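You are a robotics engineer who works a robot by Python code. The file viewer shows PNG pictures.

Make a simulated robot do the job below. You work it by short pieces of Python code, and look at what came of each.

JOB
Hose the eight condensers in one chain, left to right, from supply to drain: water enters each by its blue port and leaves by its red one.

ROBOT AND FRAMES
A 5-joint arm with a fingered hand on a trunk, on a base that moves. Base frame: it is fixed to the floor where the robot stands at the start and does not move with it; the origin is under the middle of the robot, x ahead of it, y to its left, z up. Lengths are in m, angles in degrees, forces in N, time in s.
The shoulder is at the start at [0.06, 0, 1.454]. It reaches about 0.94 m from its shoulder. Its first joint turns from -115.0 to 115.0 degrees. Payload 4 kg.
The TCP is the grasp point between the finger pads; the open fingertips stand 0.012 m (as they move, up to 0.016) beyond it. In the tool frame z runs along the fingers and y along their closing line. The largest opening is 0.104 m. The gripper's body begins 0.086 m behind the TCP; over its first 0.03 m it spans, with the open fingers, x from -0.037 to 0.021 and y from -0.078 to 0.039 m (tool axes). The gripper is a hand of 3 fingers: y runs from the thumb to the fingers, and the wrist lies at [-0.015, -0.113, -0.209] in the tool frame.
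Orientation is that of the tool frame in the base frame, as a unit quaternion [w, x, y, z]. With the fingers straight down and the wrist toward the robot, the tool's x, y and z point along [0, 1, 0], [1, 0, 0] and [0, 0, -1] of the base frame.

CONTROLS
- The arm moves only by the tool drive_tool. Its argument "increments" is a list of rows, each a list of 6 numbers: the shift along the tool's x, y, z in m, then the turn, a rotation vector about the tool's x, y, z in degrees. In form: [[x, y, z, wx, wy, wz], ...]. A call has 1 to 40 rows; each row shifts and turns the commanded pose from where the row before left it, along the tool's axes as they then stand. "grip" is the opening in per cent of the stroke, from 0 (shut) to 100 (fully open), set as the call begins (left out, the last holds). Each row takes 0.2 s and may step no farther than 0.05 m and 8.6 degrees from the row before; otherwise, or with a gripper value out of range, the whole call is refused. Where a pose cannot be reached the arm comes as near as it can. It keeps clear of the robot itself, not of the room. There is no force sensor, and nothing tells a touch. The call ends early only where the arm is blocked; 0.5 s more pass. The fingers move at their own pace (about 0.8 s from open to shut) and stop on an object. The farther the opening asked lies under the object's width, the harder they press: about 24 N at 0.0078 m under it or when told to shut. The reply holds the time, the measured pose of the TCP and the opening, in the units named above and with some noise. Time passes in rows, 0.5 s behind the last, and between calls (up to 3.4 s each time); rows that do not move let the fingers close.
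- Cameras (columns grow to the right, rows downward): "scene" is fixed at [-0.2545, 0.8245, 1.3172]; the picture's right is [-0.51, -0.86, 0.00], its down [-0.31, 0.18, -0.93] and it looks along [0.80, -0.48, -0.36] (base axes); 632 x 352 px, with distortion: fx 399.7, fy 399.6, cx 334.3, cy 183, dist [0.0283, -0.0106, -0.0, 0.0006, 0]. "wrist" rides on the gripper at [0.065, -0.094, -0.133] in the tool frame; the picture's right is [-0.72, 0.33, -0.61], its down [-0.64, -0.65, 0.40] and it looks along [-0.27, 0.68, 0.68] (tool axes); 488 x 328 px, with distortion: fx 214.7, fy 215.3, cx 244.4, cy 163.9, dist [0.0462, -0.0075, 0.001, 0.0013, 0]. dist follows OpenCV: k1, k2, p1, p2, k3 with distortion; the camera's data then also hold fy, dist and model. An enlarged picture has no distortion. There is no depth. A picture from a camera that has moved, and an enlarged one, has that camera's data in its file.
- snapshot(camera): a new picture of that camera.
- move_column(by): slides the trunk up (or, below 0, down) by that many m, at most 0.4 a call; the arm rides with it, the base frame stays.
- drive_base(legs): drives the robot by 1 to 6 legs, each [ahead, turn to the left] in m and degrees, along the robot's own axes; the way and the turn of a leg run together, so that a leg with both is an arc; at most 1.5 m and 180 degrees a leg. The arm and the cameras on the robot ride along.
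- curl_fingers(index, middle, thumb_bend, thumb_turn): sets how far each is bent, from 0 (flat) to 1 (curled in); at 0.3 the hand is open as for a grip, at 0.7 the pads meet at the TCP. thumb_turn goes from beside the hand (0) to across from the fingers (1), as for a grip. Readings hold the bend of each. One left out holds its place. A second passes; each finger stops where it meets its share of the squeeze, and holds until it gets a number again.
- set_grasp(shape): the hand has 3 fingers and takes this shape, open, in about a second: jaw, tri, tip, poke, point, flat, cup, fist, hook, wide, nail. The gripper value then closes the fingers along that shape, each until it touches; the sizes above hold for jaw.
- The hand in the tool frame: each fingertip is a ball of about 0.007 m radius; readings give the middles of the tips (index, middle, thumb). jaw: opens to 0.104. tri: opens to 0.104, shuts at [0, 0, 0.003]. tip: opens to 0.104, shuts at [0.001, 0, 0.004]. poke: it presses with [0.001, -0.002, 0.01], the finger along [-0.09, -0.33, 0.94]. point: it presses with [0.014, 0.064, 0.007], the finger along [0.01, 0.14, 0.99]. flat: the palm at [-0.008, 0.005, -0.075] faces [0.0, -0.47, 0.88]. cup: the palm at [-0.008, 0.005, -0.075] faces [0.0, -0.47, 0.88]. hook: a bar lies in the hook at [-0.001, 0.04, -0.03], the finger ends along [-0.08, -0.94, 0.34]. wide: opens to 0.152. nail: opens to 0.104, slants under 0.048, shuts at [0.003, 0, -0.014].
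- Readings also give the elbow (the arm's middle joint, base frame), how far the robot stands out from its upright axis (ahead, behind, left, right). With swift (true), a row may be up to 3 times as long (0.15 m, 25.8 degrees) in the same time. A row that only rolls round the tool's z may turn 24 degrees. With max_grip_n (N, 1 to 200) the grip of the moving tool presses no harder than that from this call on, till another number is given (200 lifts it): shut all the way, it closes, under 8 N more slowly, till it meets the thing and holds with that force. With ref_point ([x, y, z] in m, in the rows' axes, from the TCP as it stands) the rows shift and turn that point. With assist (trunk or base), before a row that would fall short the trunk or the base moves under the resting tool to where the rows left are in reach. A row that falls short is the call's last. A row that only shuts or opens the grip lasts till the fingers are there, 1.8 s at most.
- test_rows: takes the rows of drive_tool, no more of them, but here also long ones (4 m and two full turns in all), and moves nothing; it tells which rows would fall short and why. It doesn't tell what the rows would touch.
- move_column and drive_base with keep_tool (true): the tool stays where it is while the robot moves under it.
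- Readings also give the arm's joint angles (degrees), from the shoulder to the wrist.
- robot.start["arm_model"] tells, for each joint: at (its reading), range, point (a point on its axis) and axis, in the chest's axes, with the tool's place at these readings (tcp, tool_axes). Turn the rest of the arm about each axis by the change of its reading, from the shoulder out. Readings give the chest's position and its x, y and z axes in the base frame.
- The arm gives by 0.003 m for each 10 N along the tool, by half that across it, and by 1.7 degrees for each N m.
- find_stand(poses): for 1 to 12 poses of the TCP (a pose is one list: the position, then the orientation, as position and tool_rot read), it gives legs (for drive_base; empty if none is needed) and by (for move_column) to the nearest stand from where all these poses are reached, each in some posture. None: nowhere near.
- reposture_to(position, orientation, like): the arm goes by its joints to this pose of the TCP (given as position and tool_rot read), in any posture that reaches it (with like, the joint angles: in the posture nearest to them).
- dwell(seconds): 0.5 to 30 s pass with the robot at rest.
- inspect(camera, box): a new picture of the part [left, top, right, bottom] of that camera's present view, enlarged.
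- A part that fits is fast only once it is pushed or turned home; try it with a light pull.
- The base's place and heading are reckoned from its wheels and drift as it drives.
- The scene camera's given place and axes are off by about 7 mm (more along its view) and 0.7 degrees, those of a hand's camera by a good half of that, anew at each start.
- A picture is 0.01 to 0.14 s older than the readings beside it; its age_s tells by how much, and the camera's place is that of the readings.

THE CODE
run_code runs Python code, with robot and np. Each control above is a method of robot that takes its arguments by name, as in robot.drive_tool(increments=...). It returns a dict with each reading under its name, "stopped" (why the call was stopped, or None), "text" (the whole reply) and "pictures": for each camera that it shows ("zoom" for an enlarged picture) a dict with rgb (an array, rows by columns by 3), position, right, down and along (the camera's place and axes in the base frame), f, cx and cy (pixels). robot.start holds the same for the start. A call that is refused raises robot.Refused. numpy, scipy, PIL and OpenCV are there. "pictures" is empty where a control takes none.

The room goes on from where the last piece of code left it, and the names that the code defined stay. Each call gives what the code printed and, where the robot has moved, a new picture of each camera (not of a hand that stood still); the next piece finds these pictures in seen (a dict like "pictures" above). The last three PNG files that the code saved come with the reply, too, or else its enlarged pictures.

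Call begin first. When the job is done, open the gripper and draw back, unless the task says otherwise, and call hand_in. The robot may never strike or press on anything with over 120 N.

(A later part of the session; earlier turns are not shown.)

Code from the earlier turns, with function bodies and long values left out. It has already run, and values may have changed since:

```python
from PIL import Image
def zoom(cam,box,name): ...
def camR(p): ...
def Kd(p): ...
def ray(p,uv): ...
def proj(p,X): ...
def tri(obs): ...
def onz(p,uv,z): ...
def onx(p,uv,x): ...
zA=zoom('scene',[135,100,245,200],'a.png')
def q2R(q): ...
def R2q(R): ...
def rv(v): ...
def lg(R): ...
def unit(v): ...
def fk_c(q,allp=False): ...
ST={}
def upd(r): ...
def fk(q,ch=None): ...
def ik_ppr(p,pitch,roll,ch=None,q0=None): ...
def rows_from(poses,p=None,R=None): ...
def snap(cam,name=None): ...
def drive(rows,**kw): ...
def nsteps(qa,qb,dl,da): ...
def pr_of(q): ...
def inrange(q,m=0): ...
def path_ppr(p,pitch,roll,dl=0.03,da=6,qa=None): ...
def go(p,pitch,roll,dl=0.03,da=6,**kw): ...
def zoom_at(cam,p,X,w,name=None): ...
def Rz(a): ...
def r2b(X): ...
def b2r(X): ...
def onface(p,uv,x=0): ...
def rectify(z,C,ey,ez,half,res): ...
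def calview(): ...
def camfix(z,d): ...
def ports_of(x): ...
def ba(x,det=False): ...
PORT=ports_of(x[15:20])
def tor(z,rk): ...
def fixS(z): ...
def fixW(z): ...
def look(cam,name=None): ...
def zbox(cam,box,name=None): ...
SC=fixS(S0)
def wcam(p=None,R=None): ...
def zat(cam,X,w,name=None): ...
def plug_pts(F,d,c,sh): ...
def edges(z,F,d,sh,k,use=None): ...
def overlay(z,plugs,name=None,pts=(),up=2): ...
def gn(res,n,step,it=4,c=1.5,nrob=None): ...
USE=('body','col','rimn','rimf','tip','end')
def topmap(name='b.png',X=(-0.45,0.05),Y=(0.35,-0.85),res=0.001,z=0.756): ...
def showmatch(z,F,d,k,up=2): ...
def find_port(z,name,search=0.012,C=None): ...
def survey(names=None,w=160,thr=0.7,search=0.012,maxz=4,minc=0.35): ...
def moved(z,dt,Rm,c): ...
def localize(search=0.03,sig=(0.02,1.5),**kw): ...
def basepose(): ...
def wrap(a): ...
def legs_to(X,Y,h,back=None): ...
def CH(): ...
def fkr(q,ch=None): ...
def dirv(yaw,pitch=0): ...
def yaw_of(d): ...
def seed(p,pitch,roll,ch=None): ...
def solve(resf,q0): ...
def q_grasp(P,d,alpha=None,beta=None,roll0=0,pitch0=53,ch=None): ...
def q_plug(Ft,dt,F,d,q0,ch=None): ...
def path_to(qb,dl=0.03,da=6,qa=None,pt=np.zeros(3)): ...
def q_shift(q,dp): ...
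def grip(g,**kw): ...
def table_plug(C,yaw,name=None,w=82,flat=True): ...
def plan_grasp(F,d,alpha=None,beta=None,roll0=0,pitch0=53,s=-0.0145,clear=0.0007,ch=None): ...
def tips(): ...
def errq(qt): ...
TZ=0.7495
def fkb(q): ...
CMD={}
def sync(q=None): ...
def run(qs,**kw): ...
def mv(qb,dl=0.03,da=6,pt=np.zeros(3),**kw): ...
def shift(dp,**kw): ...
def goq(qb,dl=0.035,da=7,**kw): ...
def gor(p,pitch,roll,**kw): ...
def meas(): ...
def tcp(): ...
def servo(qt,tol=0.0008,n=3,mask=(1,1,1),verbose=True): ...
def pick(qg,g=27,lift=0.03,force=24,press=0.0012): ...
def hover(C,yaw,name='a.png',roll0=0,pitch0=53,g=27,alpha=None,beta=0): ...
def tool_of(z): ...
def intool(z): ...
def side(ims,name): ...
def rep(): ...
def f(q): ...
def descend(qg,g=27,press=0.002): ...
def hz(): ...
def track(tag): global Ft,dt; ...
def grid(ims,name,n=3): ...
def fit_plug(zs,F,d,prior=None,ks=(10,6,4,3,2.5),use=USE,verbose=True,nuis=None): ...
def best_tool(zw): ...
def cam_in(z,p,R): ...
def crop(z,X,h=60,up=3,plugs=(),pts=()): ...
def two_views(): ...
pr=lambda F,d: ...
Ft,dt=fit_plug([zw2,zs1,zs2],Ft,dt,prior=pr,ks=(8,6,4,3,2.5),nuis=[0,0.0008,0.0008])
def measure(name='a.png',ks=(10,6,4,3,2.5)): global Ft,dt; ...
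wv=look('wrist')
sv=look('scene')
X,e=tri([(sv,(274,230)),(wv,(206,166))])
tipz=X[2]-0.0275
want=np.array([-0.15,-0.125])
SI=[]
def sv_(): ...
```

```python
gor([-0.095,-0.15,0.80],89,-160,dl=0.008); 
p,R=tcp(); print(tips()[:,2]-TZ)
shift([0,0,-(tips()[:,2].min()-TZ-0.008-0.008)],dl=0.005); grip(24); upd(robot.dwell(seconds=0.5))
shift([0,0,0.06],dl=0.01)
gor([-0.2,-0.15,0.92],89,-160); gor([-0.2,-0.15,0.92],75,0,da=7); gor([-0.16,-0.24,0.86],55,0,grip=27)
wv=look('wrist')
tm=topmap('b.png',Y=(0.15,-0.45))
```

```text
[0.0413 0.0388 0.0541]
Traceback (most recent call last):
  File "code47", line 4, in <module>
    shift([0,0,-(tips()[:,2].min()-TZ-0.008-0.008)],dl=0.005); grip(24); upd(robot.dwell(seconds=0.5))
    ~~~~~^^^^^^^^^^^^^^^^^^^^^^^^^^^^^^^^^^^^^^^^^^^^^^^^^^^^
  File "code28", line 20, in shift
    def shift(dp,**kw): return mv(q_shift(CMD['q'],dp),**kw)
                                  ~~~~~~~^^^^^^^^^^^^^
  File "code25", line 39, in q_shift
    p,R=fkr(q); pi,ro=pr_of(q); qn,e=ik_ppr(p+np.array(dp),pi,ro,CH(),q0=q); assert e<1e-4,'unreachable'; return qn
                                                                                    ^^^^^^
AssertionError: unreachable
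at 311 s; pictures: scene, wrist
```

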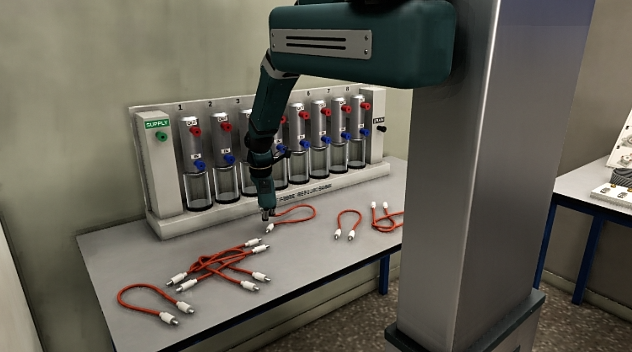

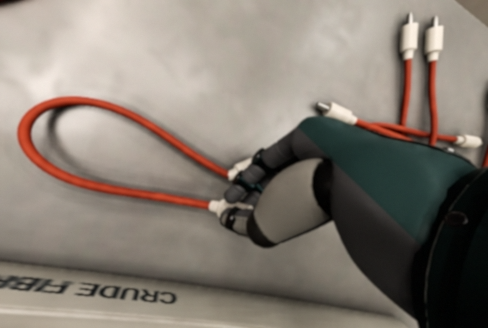

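```python
def column(by):
    r=upd(robot.move_column(by=float(by))); CMD['cp']=ST['cp'].copy(); return r
column(-0.022); print(tips()[:,2]-TZ,ST['q'])
grip(24); upd(robot.dwell(seconds=0.5))
shift([0,0,0.06],dl=0.01)
gor([-0.2,-0.15,0.92],89,-160); gor([-0.2,-0.15,0.92],75,0,da=7); gor([-0.16,-0.24,0.86],55,0,grip=27)
wv=look('wrist')
tm=topmap('b.png',Y=(0.15,-0.45))
```

```text
[0.0285 0.0264 0.0248] [   4.8  109.9   34.8   34.5 -160.1]
OFF by [-0.0022 -0.0033 -0.0007]
at 325 s; pictures: scene, wrist, b.png
```

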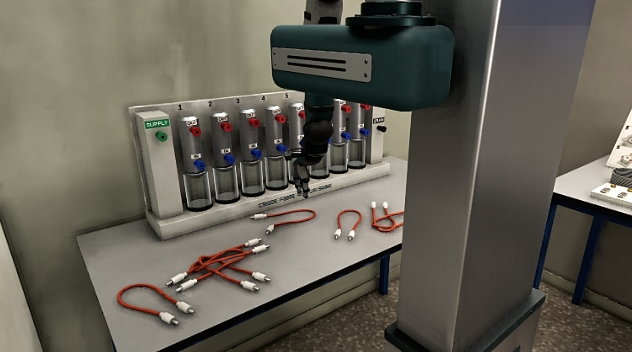

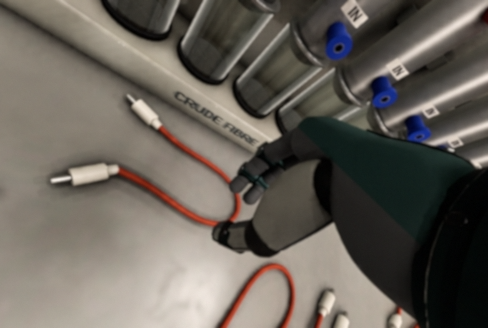

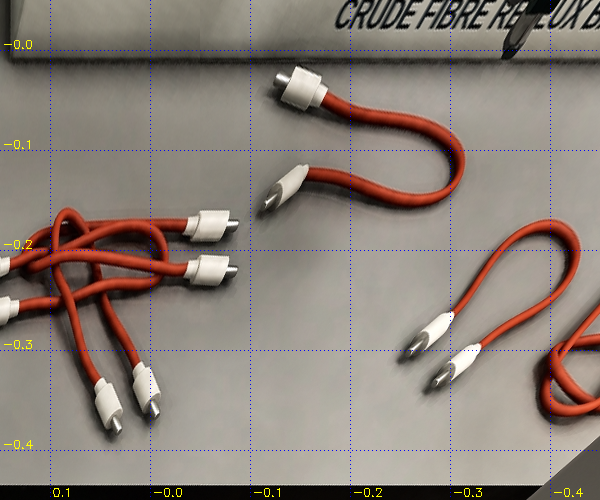

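```python
F,d,z=table_plug([-0.135,-0.136],140,'a.png')
def nudge(F,d,yaw_to,pitch=53,roll=0,r0=0.033,off=0.021,h=0.002):
    P0=F-d*0.0385; y0=yaw_of(d); sg=np.sign(wrap(yaw_to-y0)); th=y0+np.linspace(-sg*18,wrap(yaw_to-y0),12)
    pts=[P0+r0*dirv(t)+off*dirv(t-sg*90) for t in th]
    for p in pts: p[2]=TZ+0.0125+h
    q=seed(pts[0],pitch,roll); mv(q_shift(q,[0,0,0.04]),grip=0,max_grip_n=8); servo(q_shift(q,[0,0,0.04]),tol=0.0015); shift([0,0,-0.04],dl=0.008)
    p0=fkr(CMD['q'])[0]-pts[0]; qs=[];qq=CMD['q']
    for p in pts[1:]: qq=ik_ppr(p+p0,pitch,roll,CH(),q0=qq)[0]; qs.append(qq)
    run(qs); shift(0.004*dirv(yaw_to-sg*90)); shift([0,0,0.05],dl=0.012)
nudge(F,d,70)
gor([-0.14,-0.2,0.84],55,0,grip=27); look('wrist','b.png');
```

```text
fit n [56] inl 43 sd [0.08 0.05 0.19 0.18 0.23] shifts []
plug centre [-0.1389 -0.1348  0.7574] yaw 129.5
servo err [0.6 1.  0.3]
at 334 s; pictures: scene, wrist, a.png, b.png
```

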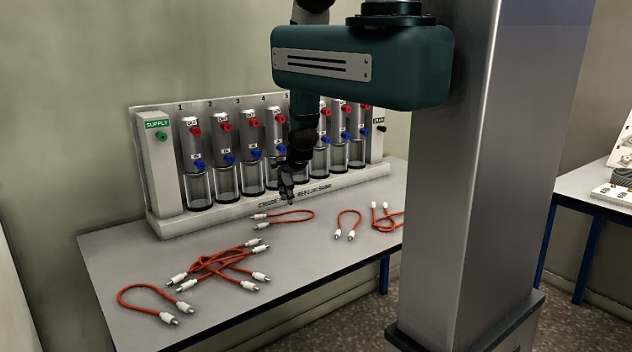

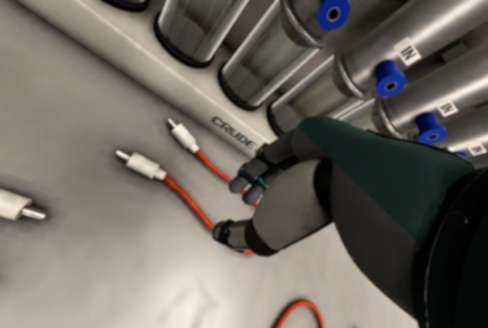

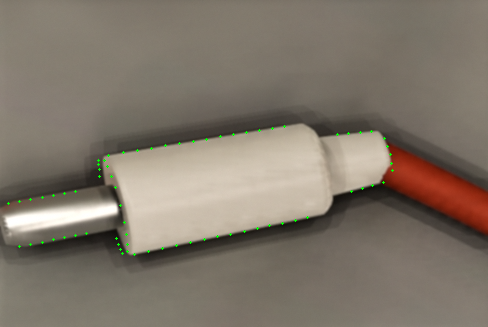

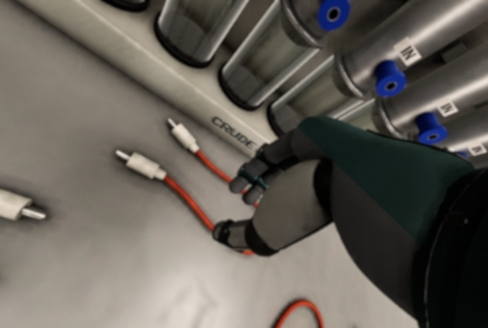

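```python
def fromuv(cam,tip,end):
    T=onz(cam,tip,TZ+0.008);E=onz(cam,end,TZ+0.008); d=unit(T-E); return (T+E)/2-d*0.0015,yaw_of(d)
C,yw=fromuv(wcam(),(117,152),(164,176)); print(C,yw)
F,d,z=table_plug(C,yw,'a.png')
for a in (6,9,12,15): print(plan_grasp(F,d,alpha=a,clear=0,s=-0.0145))
```

```text
[-0.1027 -0.1263  0.7575] 89.67027173962362
fit n [55] inl 47 sd [0.11 0.06 0.19 0.22 0.26] shifts []
plug centre [-0.102  -0.1262  0.7574] yaw 89.4
(array([  6.0865, 121.4431,  12.3058,  34.043 ,   0.9247]), {'err': 4.34, 'alpha': 1.7, 'beta': 24.8, 'sgn': 1, 'ok': True, 'tip_h': array([-0.9, -0.6, 13.5])})
(array([  6.1615, 121.4525,  12.3058,  34.132 ,   2.6444]), {'err': 6.272, 'alpha': 2.7, 'beta': 24.9, 'sgn': 1, 'ok': True, 'tip_h': array([-0.9, -0.7, 13.5])})
(array([  6.236 , 121.4619,  12.3058,  34.23  ,   4.3753]), {'err': 8.199, 'alpha': 3.8, 'beta': 25.0, 'sgn': 1, 'ok': True, 'tip_h': array([-0.9, -0.9, 13.6])})
(array([  6.3098, 121.4614,  12.3058,  34.3646,   6.1206]), {'err': 10.119, 'alpha': 4.9, 'beta': 25.2, 'sgn': 1, 'ok': True, 'tip_h': array([-0.8, -0.9, 13.7])})
at 334 s; pictures: a.png
```

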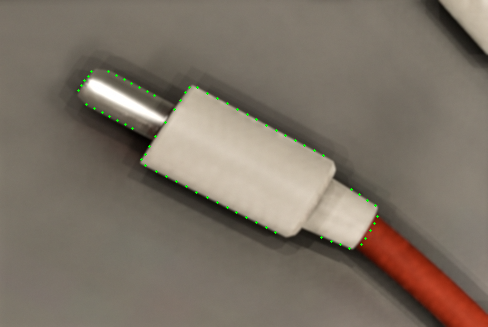

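```python
zAf=fixS(zA)
print('cond top',onx(zAf,(308,54),0.07),onx(zAf,(312,72),0.04),'supply top',onx(zAf,(160,63),0.03),'panel top',onx(zAf,(103,28),0.13))
print('port root',[onz(zAf,uv,1.0492) for uv in [(322,106)]])
def turned(F,d,yaw):
    C=F-d*0.0135; d2=dirv(yaw); return C+d2*0.0135,d2
for yy in (68,70,72,74): print(yy,plan_grasp(*turned(F,d,yy),alpha=13,clear=0,s=-0.0145))
```

```text
cond top [ 0.07   -0.0036  1.0842] [0.04   0.0047 1.0755] supply top [0.03   0.1198 1.0995] panel top [0.13   0.1352 1.1126]
port root [array([0.0297, 0.0036, 1.0492])]
68 (array([  7.4495, 106.5298,  57.9201, -21.5368,  21.8827]), {'err': 0.0, 'alpha': 13.0, 'beta': 1.9, 'sgn': 1, 'ok': True, 'tip_h': array([ 2.4, -0.9,  3.8])})
70 (array([  7.3192, 107.864 ,  59.0791, -29.309 ,  19.4542]), {'err': 0.0, 'alpha': 13.0, 'beta': -3.6, 'sgn': 1, 'ok': True, 'tip_h': array([ 2.3, -0.9,  0.7])})
72 (array([  7.171 , 110.1771,  59.7134, -39.6633,  16.7906]), {'err': 0.0, 'alpha': 13.0, 'beta': -11.3, 'sgn': 1, 'ok': True, 'tip_h': array([ 4.8,  1.8, -0.9])})
74 (array([  6.9861, 115.5173,  57.1456, -54.1816,  13.5911]), {'err': 0.0, 'alpha': 13.0, 'beta': -23.3, 'sgn': 1, 'ok': True, 'tip_h': array([11. ,  8.3, -0.9])})
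at 334 s; pictures: none, as the robot has not moved
```

```python
def turned(F,d,yaw,s=-0.018):
    C=F+d*s; d2=dirv(yaw); return C-d2*s,d2
F2,d2=turned(F,d,70.3)
qg,inf=plan_grasp(F2,d2,alpha=13,clear=0,s=-0.0145); print(inf)
descend(qg,g=30,press=0.003)
r=grip(0,max_grip_n=20); rep(); p,R=tcp(); Ft,dt=R.T@(F2-p),R.T@d2; print(Ft,dt)
shift([0,0,0.02],dl=0.005); rep()
HB=[168,160,168+90,160+60.5]
zw,zs=measure()
```

```text
{'err': 0.0, 'alpha': 13.0, 'beta': -4.6, 'sgn': 1, 'ok': True, 'tip_h': array([ 2.3, -0.9,  0.2])}
servo err [ 1.1 -0.5 -0.1]
servo err [ 0.7  0.6 -0.1]
at grasp err [0.7 0.3 1.2] tips z [0.0123 0.0092 0.0096]
gap 0.0091 [ 0.0061  0.0096 -0.0112  0.0111  0.0006 -0.0182] err [ 1.2 -1.7  3.4]
[ 0.0104 -0.0003  0.0089] [ 0.9739 -0.0043  0.2271]
gap 0.0079 [ 0.0069  0.0076 -0.0112  0.0111 -0.0004 -0.0152] err [-1.2 -0.2 -0.8]
fit n [23, 45] inl 59 sd [0.27 0.41 0.64 0.38 0.79] shifts [-0.5  1. ]
Ft [ 0.0095 -0.0025  0.0109] dt [ 0.9634 -0.0696  0.2588] C [-0.0035 -0.0016  0.0074] tip [ 0.023  -0.0035  0.0145]
at 343 s; pictures: scene, wrist, a.png
```

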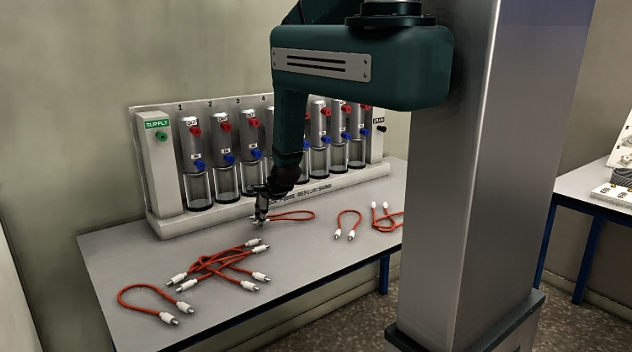

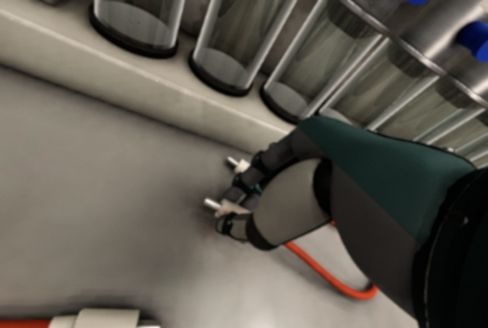

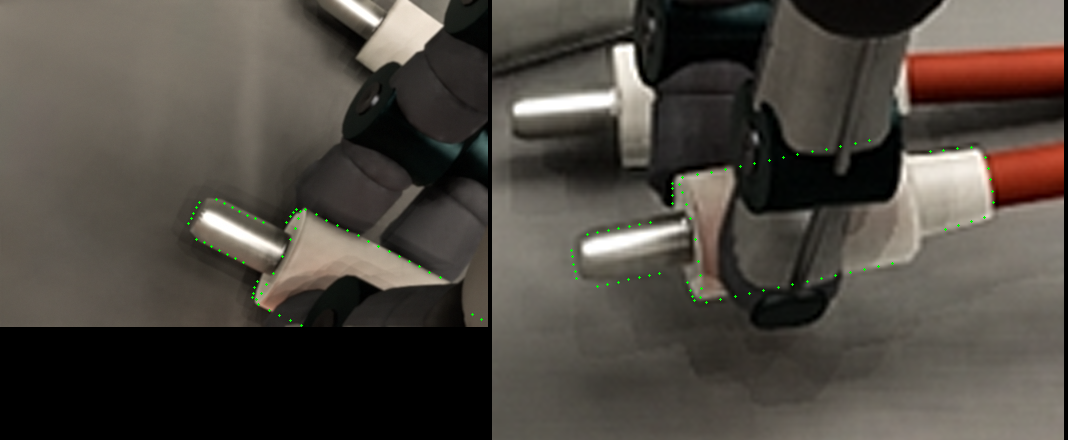

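```python
IM=[];SI=[]
HB=[168,170,168+90,170+60.5]
def track(tag):
    global Ft,dt
    zt=hz(); y0=Ft[1]-dt[1]*0.0135; dy0=dt[1]; pr=lambda F,d:[(F[1]-d[1]*0.0135-y0)/0.0003,(d[1]-dy0)/0.01]
    try: Ft,dt=fit_plug([zt],Ft,dt,prior=pr,ks=(12,8,5,3),use=USE if dt[0]>0 else ('body','col','end'),verbose=False)
    except Exception as e: print(e)
    print(tag,'C',((Ft-dt*0.0135)*1000).round(1),'d',dt.round(3),'gap',ST['gap'],(np.array(ST['r']['fingertips'])*1000).ravel()); IM.append(overlay(zt,[(Ft,dt)],up=1))
track('0'); upd(robot.dwell(seconds=5)); track('5s')
for i in range(4):
    shift([-0.01,0.01,0.043],dl=0.008); track(f'z={tcp()[0][2]:.2f}')
    SI.append(zbox('scene',[180,110,400,270])['rgb'][:,100:500])
    if ST['gap']<0.005: break
grid([i[40:,100:460] for i in IM],'a.png',3); grid(SI,'b.png',2)
```

```text
0 C [-3.9 -1.5  7.5] d [ 0.956 -0.059  0.286] gap 0.0079 [  6.9   7.6   3.5 -11.2  11.1   3.8  -0.4 -15.2   3.7]
5s C [-3.2 -1.4  7.5] d [ 0.965 -0.053  0.258] gap 0.0086 [  7.    8.    4.1 -11.2  11.1   3.8   1.3 -15.5   2.6]
z=0.82 C [-3.9 -1.4  7.5] d [ 0.962 -0.049  0.269] gap 0.0086 [  7.    8.    4.1 -11.2  11.1   3.8   1.3 -15.5   2.6]
z=0.87 C [-4.5 -1.2  7.6] d [ 0.97  -0.029  0.24 ] gap 0.0092 [  4.8   8.3   4.4 -11.2  10.    3.2   1.3 -15.5   2.6]
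z=0.91 C [-4.7 -1.1  7.8] d [ 0.967 -0.018  0.254] gap 0.0092 [  4.8   8.3   4.4 -11.2  10.    3.2   1.3 -15.5   2.6]
z=0.95 C [-5.5 -1.1  8.7] d [ 0.946 -0.016  0.324] gap 0.0093 [  6.6   7.5   4.1 -10.9  10.8   5.3   0.1 -15.7   3.2]
at 357 s; pictures: scene, wrist, a.png, b.png
```

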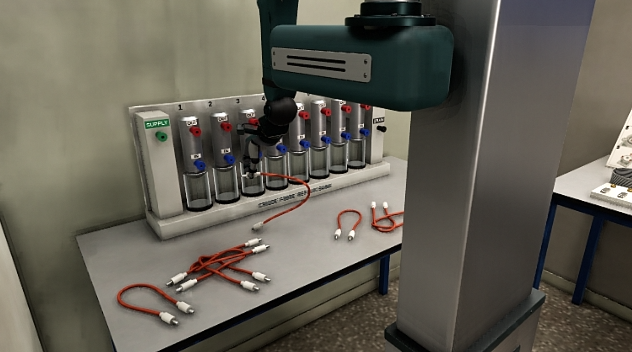

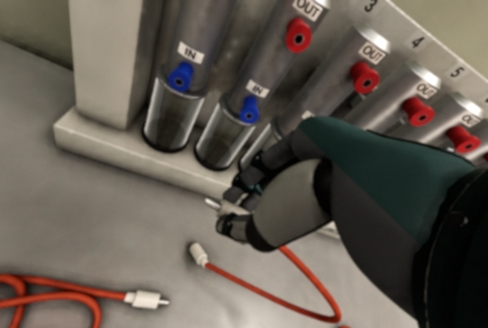

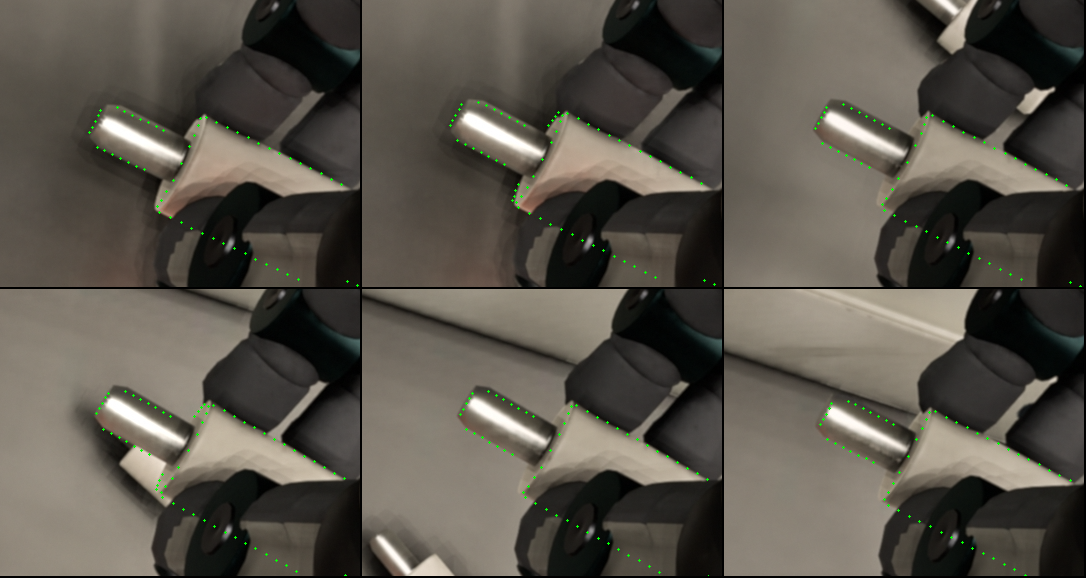

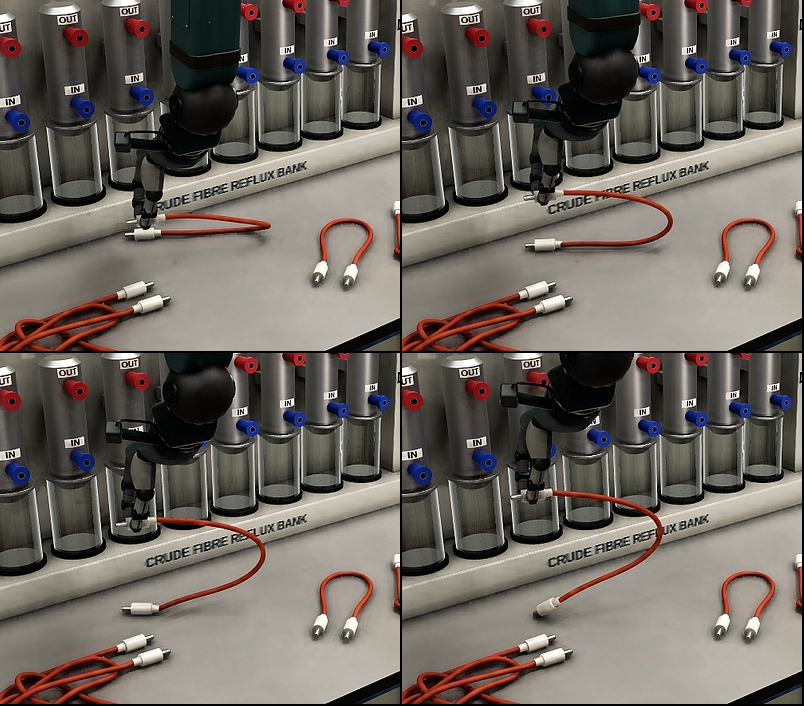

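```python
shift([0.02,0,0.05],dl=0.008); sA=zbox('scene',[140,110,360,270])['rgb']
gor([-0.115,0.0,1.0],60,25,dl=0.008,da=3); upd(robot.dwell(seconds=1)); rep(); sB=zbox('scene',[140,110,360,270])['rgb']
localize(search=0.008,sig=(0.002,0.15))
side([sA,sB],'a.png')
```

```text
gap 0.0081 [ 0.0066  0.0075 -0.011   0.009   0.001  -0.0152] err [-0.1 -2.6  1.2]
loc ['R1', 'B1', 'R2', 'S'] d [ 0.41 -0.18  0.48 -0.21 -0.01  0.07] sd [0.28 0.4  0.31 0.09 0.05 0.1 ] maxres 0.35
at 365 s; pictures: scene, wrist, a.png
```

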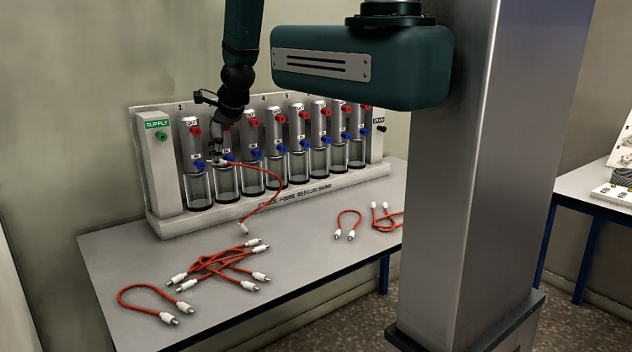

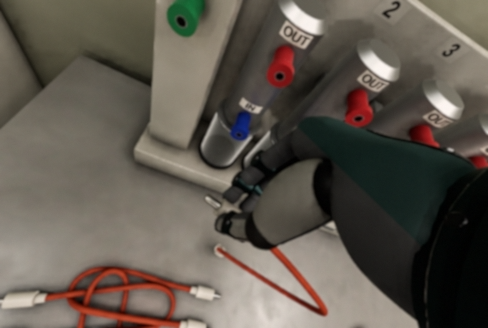

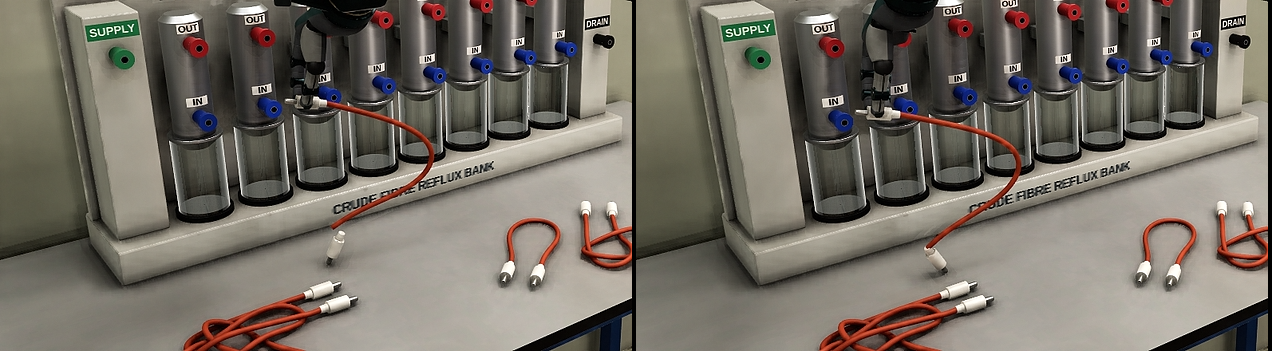

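```python
gor([-0.10,0.0,0.975],76,10,dl=0.008,da=3); upd(robot.dwell(seconds=1)); rep()
zw,zs=measure()
EX=np.array([1.,0,0])
def q_port(name,back,dy=0,dz=0,q0=None,d=EX):
    "spigot tip `back` m before the port face"
    F=PORT[name]+np.array([-back,dy,dz])-d*0.014
    q,e=q_plug(Ft,dt,F,d,seed(F,78,90*np.sign(dt[0])) if q0 is None else q0); assert e<0.05,e; return q
q=q_port('B1',0.02); print(q,pr_of(q)); p,R=fkr(q_port('B1',-0.014)); print('cam at full depth',wcam(p,R)['position'])
```

```text
gap 0.0072 [ 0.0062  0.0079 -0.0094  0.0079  0.001  -0.0152] err [-0.4 -1.7  1.4]
fit n [22, 35] inl 44 sd [0.2  0.36 0.54 0.54 0.66] shifts [1.  0.7]
Ft [ 0.0073 -0.001   0.0141] dt [0.9867 0.0531 0.1539] C [-0.0061 -0.0017  0.012 ] tip [ 0.0211 -0.0002  0.0163]
[-3.1066 79.3777 65.7043 25.964  98.652 ] (np.float64(81.04020150239748), np.float64(98.65195976737269))
cam at full depth [ 0.0295 -0.0209  1.1344]
at 368 s; pictures: scene, wrist, a.png
```

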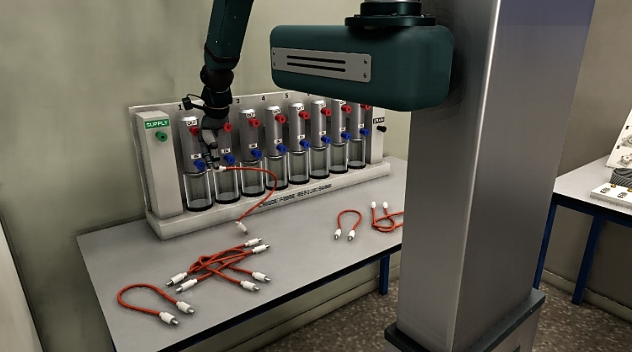

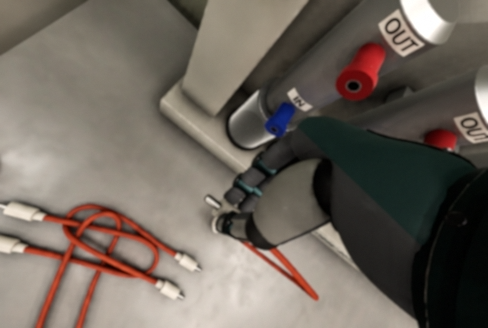

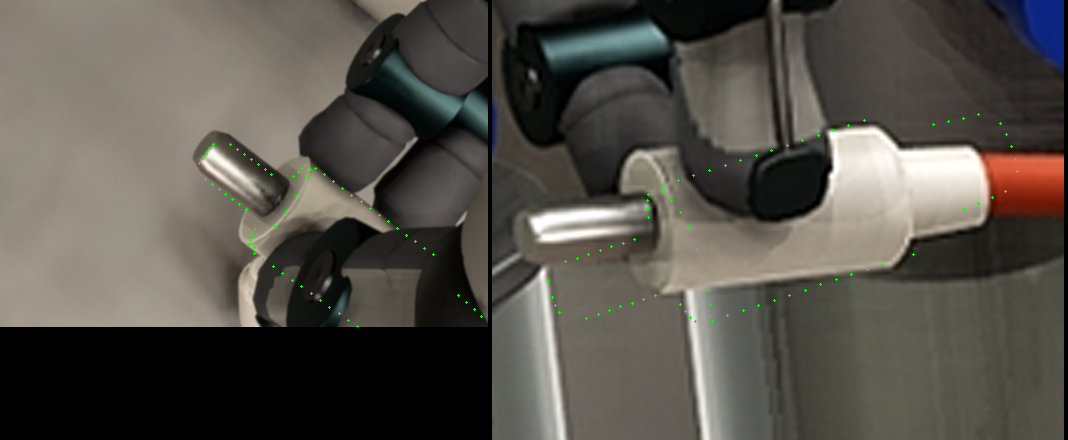

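```python
gor([-0.13,-0.13,0.93],70,10,dl=0.01,da=3); rep()
gor([-0.16,-0.13,0.80],56,5,dl=0.01,da=3); rep()
gor([-0.16,-0.13,0.772],54,5,dl=0.006,da=3); rep()
grip(27); shift([0,0,0.08],dl=0.015); look('scene','b.png')
column(0.04)
goq(seed([-0.3,0.05,1.12],90,-45))
P=np.array([-0.45,0.16,1.16]); v=unit(P-SC['position'])
def f(q):
    p,R=fkr(q); return np.r_[(p-P)*1000,57*(R[:,0]+v)]
q,e=solve(f,CMD['q']); mv(q)
ims=[];CUR=[]
for fi,th in [(0.55,0.9),(0.62,0.8),(0.7,0.6),(0.76,0.5),(0.82,0.42),(0.88,0.35)]:
    r=upd(robot.curl_fingers(index=fi,middle=fi,thumb_bend=th,thumb_turn=1)); p,R=tcp(); z=zat('scene',p-0.025*R[:,2],105); print(fi,th,r['fingertips'],r['bend']); CUR.append((fi,th,r['fingertips']))
    ims.append(overlay(z,[],pts=[p]+list(tips()),up=1)[:,110:520])
grid(ims,'a.png')
```

```text
gap 0.0001 [ 0.0059  0.0031 -0.0108  0.0007 -0.0017 -0.003 ] err [-1.  -1.7  0.5]
gap 0.0001 [ 0.0059  0.0031 -0.0108  0.0007 -0.0017 -0.003 ] err [-2.1 -0.8 -0.9]
gap 0.0001 [ 0.0059  0.0031 -0.0108  0.0007 -0.0017 -0.003 ] err [-0.7 -1.6 -0.1]
OFF by [0.0012 0.0018 0.0045]
0.55 0.9 [[0.0063, 0.0282, 0.004], [-0.011, 0.0269, 0.0039], [0.0067, 0.0229, -0.0156]] [0.54, 0.55, 0.85, 1.0]
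0.62 0.8 [[0.0059, 0.019, 0.0043], [-0.0105, 0.0168, 0.0038], [0.0043, 0.0114, -0.0052]] [0.6, 0.62, 0.79, 1.0]
0.7 0.6 [[0.0066, 0.0082, 0.0041], [-0.0103, 0.0066, 0.0037], [-0.0001, -0.0211, 0.0029]] [0.7, 0.7, 0.62, 1.0]
0.76 0.5 [[0.0047, -0.0052, -0.005], [-0.0104, -0.0041, -0.0067], [0.0, -0.0342, 0.0031]] [0.76, 0.76, 0.55, 1.0]
0.82 0.42 [[0.0043, -0.0133, -0.0158], [-0.0097, -0.0122, -0.0197], [0.0001, -0.0461, 0.0021]] [0.81, 0.82, 0.43, 1.0]
0.88 0.35 [[0.0041, -0.016, -0.0328], [-0.0098, -0.0143, -0.035], [-0.0005, -0.054, 0.0027]] [0.88, 0.88, 0.33, 0.99]
at 393 s; pictures: scene, wrist, b.png, a.png
```

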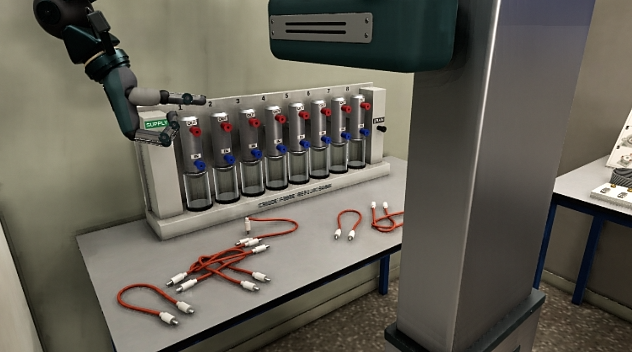

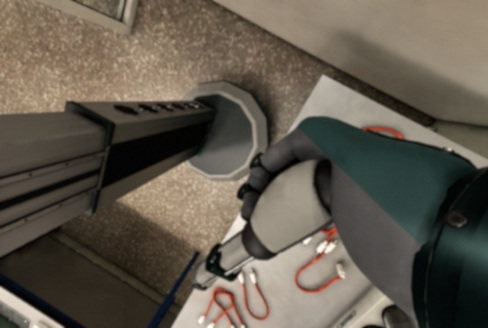

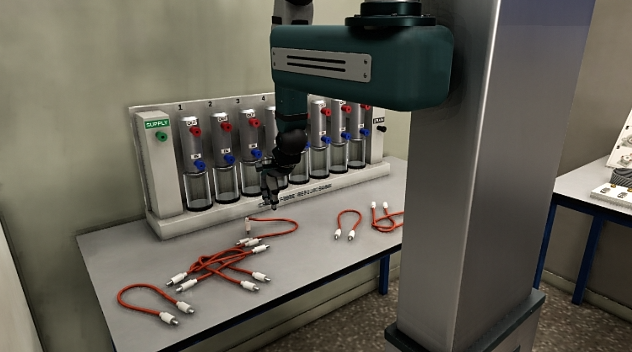

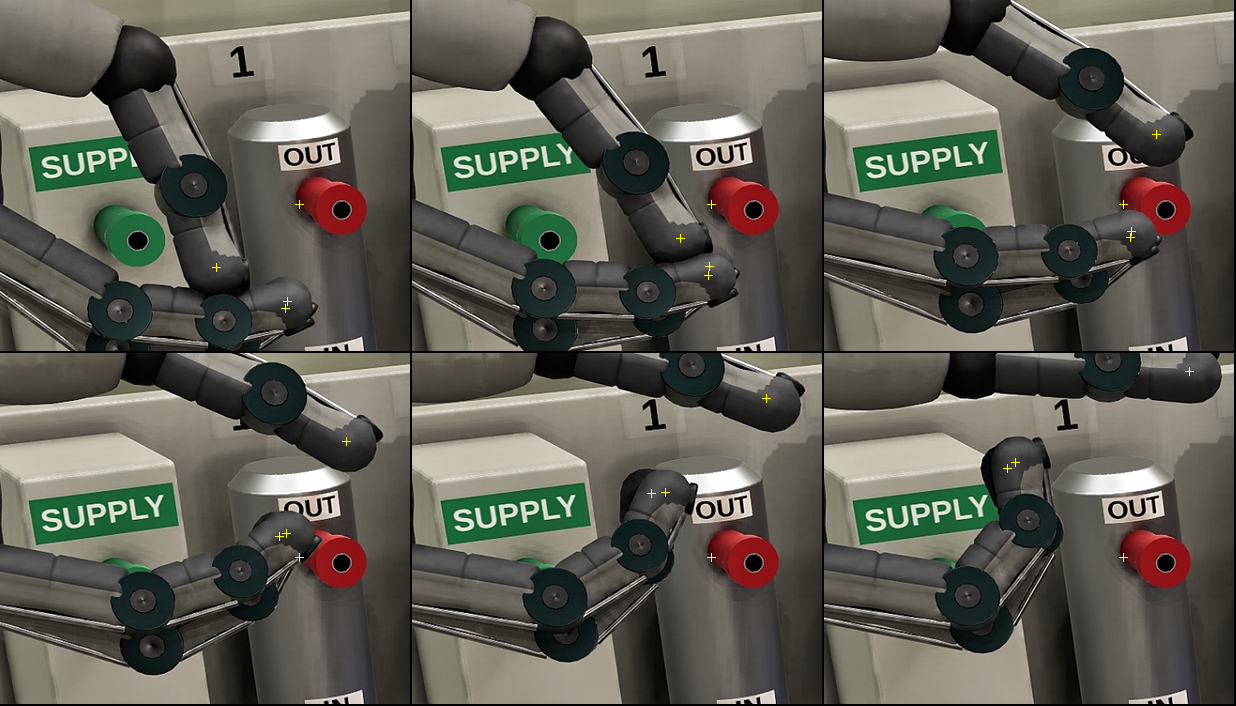

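```python
upd(robot.set_grasp(shape='nail')); grip(27)
goq(seed([-0.25,-0.12,1.05],60,0)); gor([-0.17,-0.2,0.86],55,0)
wv=look('wrist')
z=zat('wrist',[-0.12,-0.1,0.76],200,'a.png')
z=zat('scene',[-0.12,-0.1,0.76],120,'b.png')
tm=topmap('c.png',Y=(0.15,-0.45))
```

```text
OFF by [-0.0023  0.0009  0.0043]
at 401 s; pictures: scene, wrist, a.png, b.png, c.png
```

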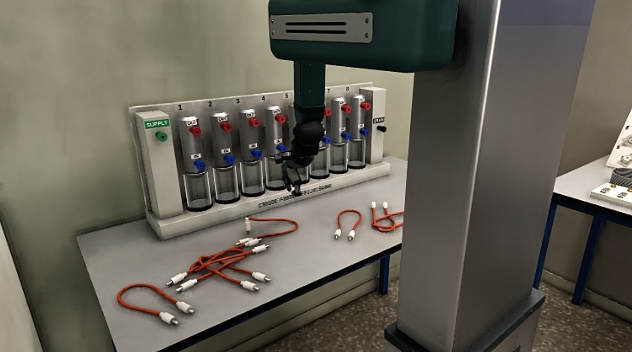

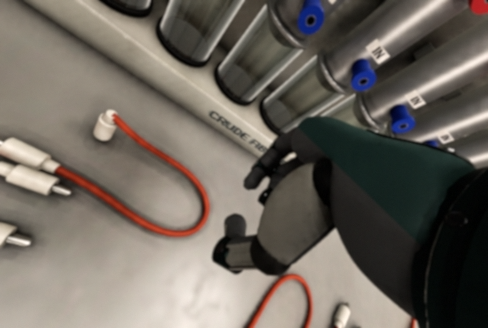

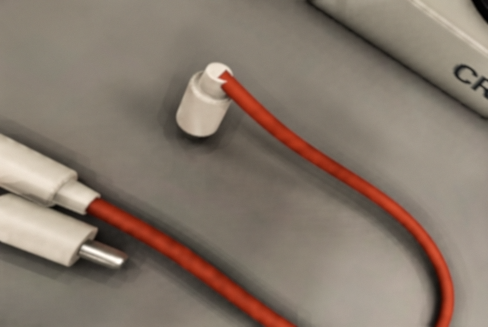

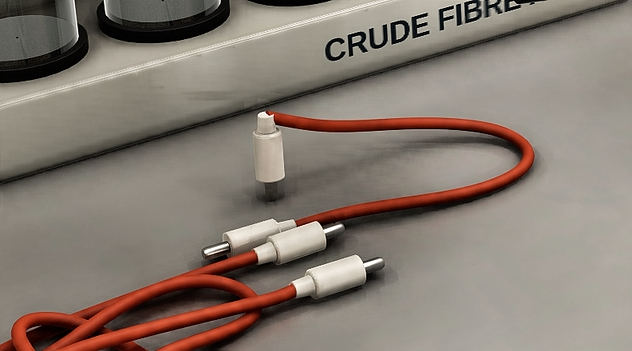

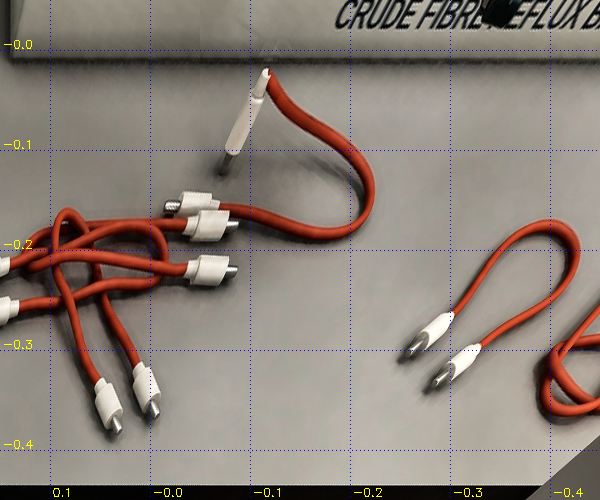

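```python
sync(q_shift(ST['q'],[0,0,0.01]))
upd(robot.set_grasp(shape='jaw')); grip(27)
gor([-0.26,0.08,0.87],55,10)
F,d,z=hover([-0.262,0.155],107,alpha=10,beta=None)
qg,inf=plan_grasp(F,d,beta=-2,clear=0.002,s=-0.0135); print(qg,inf)
def arrange(qg,dp,g=27):
    mv(q_shift(qg,[0,0,0.04]),grip=g); q1=q_shift(qg,[0,0,0.02]); mv(q1,dl=0.012); servo(q1,tol=0.0012,verbose=False)
    shift([0,0,-0.02],dl=0.006); grip(0,max_grip_n=6); print('gap',ST['gap'])
    shift(dp,dl=0.006); print('gap',ST['gap']); grip(g); shift([0,0,0.05],dl=0.012)
arrange(qg,[-0.028,-0.012,0])
upd(robot.set_grasp(shape='nail')); grip(27)
F,d,z=hover(F-d*0.0135+[-0.028,-0.012,0],107,alpha=10,beta=None,name='b.png')
```

```text
[-27.0449 110.5719  67.3426 -37.4163  15.8559] {'err': 0.0, 'alpha': 10.0, 'beta': -1.4, 'sgn': 1, 'ok': True}
fit n [55] inl 49 sd [0.08 0.06 0.18 0.2  0.25] shifts []
plug centre [-0.2634  0.1567  0.7575] yaw 103.0
[-27.172  110.8278  68.0777 -39.9364  21.1578] {'err': 0.0, 'alpha': 13.7, 'beta': -2.0, 'sgn': 1, 'ok': True, 'tip_h': array([4.5, 1. , 3.7])}
gap 0.0088
trunk moved -0.0020000000000000018
gap 0.0087
[-27.801  108.7025  73.4352 -39.0381  16.8171] {'err': 0.0, 'alpha': 10.0, 'beta': 1.3, 'sgn': 1, 'ok': True}
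fit n [55] inl 47 sd [0.08 0.06 0.18 0.2  0.25] shifts []
plug centre [-0.2924  0.1438  0.7573] yaw 113.2
at 421 s; pictures: scene, wrist, a.png, b.png
```

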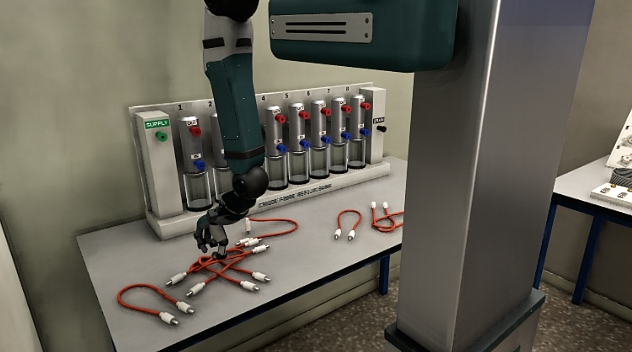

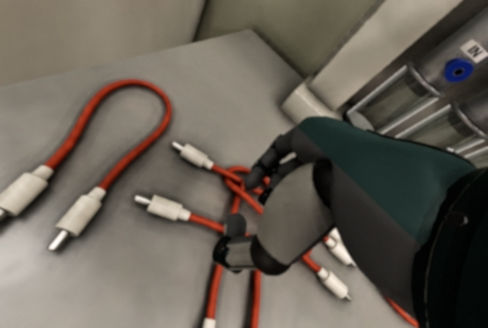

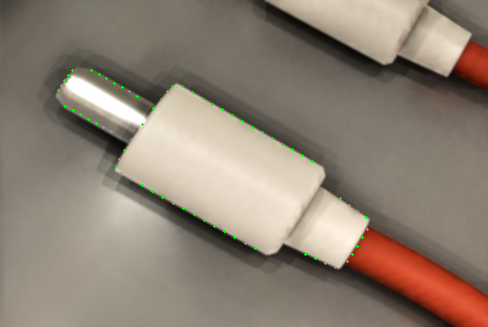

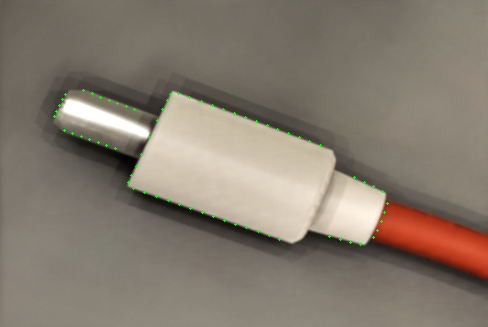

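```python
def run(qs,**kw):
    for i in range(0,len(qs),40):
        c=qs[i:i+40]; r=upd(robot.drive_tool(increments=rows_from([fk(x) for x in c],*fk(CMD['q'])),**kw)); CMD['q']=np.array(c[-1])
        if r.get('stopped') or 'short' in r['text']: print('!!',r['text']); raise RuntimeError('stopped')
        if abs(ST['cp'][2]-CMD['cp'][2])>0.006:
            print('trunk moved',ST['cp'][2]-CMD['cp'][2]); p,R=fk(CMD['q'],(np.r_[ST['cp'][:2],CMD['cp'][2]],ST['cR'])); CMD['q']=ik_ppr(p,*pr_of(CMD['q']),q0=CMD['q'])[0]; CMD['cp']=ST['cp'].copy()
    e=np.linalg.norm(fk(CMD['q'])[0]-fk(ST['q'])[0])
    if e>0.006: print('OFF by',(fkr(ST['q'])[0]-fkr(CMD['q'])[0]).round(4))
    return r
sync()
PN=np.array([0.0025,0,-0.0143])
def plan_nail(F,d,alpha=None,beta=None,roll0=0,pitch0=53,s=-0.0135,h=0.0085,ch=None):
    C=F+d*s; C[2]=TZ+h; ch=ch or CH(); P=C-[0,0,0.014]
    for _ in range(3):
        q,inf=q_grasp(P,d,alpha,beta,roll0,pitch0,ch); p,R=fk(q,ch); P=C-R@PN
    return q,inf
qg,inf=plan_nail(F,d,beta=0); print(qg,inf)
def descend(qg,g=27,press=0.002):
    mv(q_shift(qg,[0,0,0.04]),grip=g); q1=q_shift(qg,[0,0,0.022]); mv(q1,dl=0.012); servo(q1,verbose=False)
    shift([0,0,-0.017],dl=0.006); servo(q_shift(qg,[0,0,0.005]),tol=0.001,n=2,verbose=False); shift([0,0,-0.005-press],dl=0.003)
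    print('at grasp err',((tcp()[0]-fkr(qg)[0])*1000).round(1),'tips z',tips()[:,2]-TZ)
descend(qg,press=0.0015)
p,R=tcp(); Ft,dt=R.T@(F-p),R.T@d; print(Ft,dt)
s1=zat('scene',F,105)['rgb']
r=grip(0,max_grip_n=8); rep(); print(r['fingertips'])
shift([0,0,0.02],dl=0.005); rep()
print(proj(wcam(np.zeros(3),np.eye(3)),[Ft+dt*0.014,Ft-dt*0.0135]))
HB=[185,160,185+90,160+60.5]
zw,zs=measure(); Image.fromarray(s1).save('b.png')
```

```text
[-28.1199 112.0546  68.7312 -38.1577   9.4144] {'err': 0.0, 'alpha': 5.6, 'beta': 0.0, 'sgn': 1, 'ok': True}
at grasp err [ 1.2 -0.8 -0.8] tips z [0.0075 0.0394 0.0084]
[ 0.0171 -0.0008 -0.013 ] [ 0.9954 -0.0009  0.0957]
gap 0.01 [ 0.0029  0.0108 -0.0088 -0.0039  0.0033 -0.0144] err [ 0.6 -0.2 -0.6]
[[0.0029, 0.0108, -0.0146], [-0.0088, -0.0039, -0.0533], [0.0033, -0.0144, -0.015]]
gap 0.0095 [ 0.0029  0.0106 -0.0087 -0.0028  0.0033 -0.0144] err [-0.2 -0.5 -1.9]
[[214.5613 179.5576]
 [243.1397 200.4446]]
fit n [30, 36] inl 55 sd [0.14 0.3  0.39 0.47 0.74] shifts [-1.5  0.5]
Ft [ 0.0184 -0.0007 -0.0126] dt [0.9907 0.0625 0.1208] C [ 0.005  -0.0016 -0.0142] tip [ 0.0323  0.0002 -0.0109]
at 431 s; pictures: scene, wrist, a.png, b.png
```

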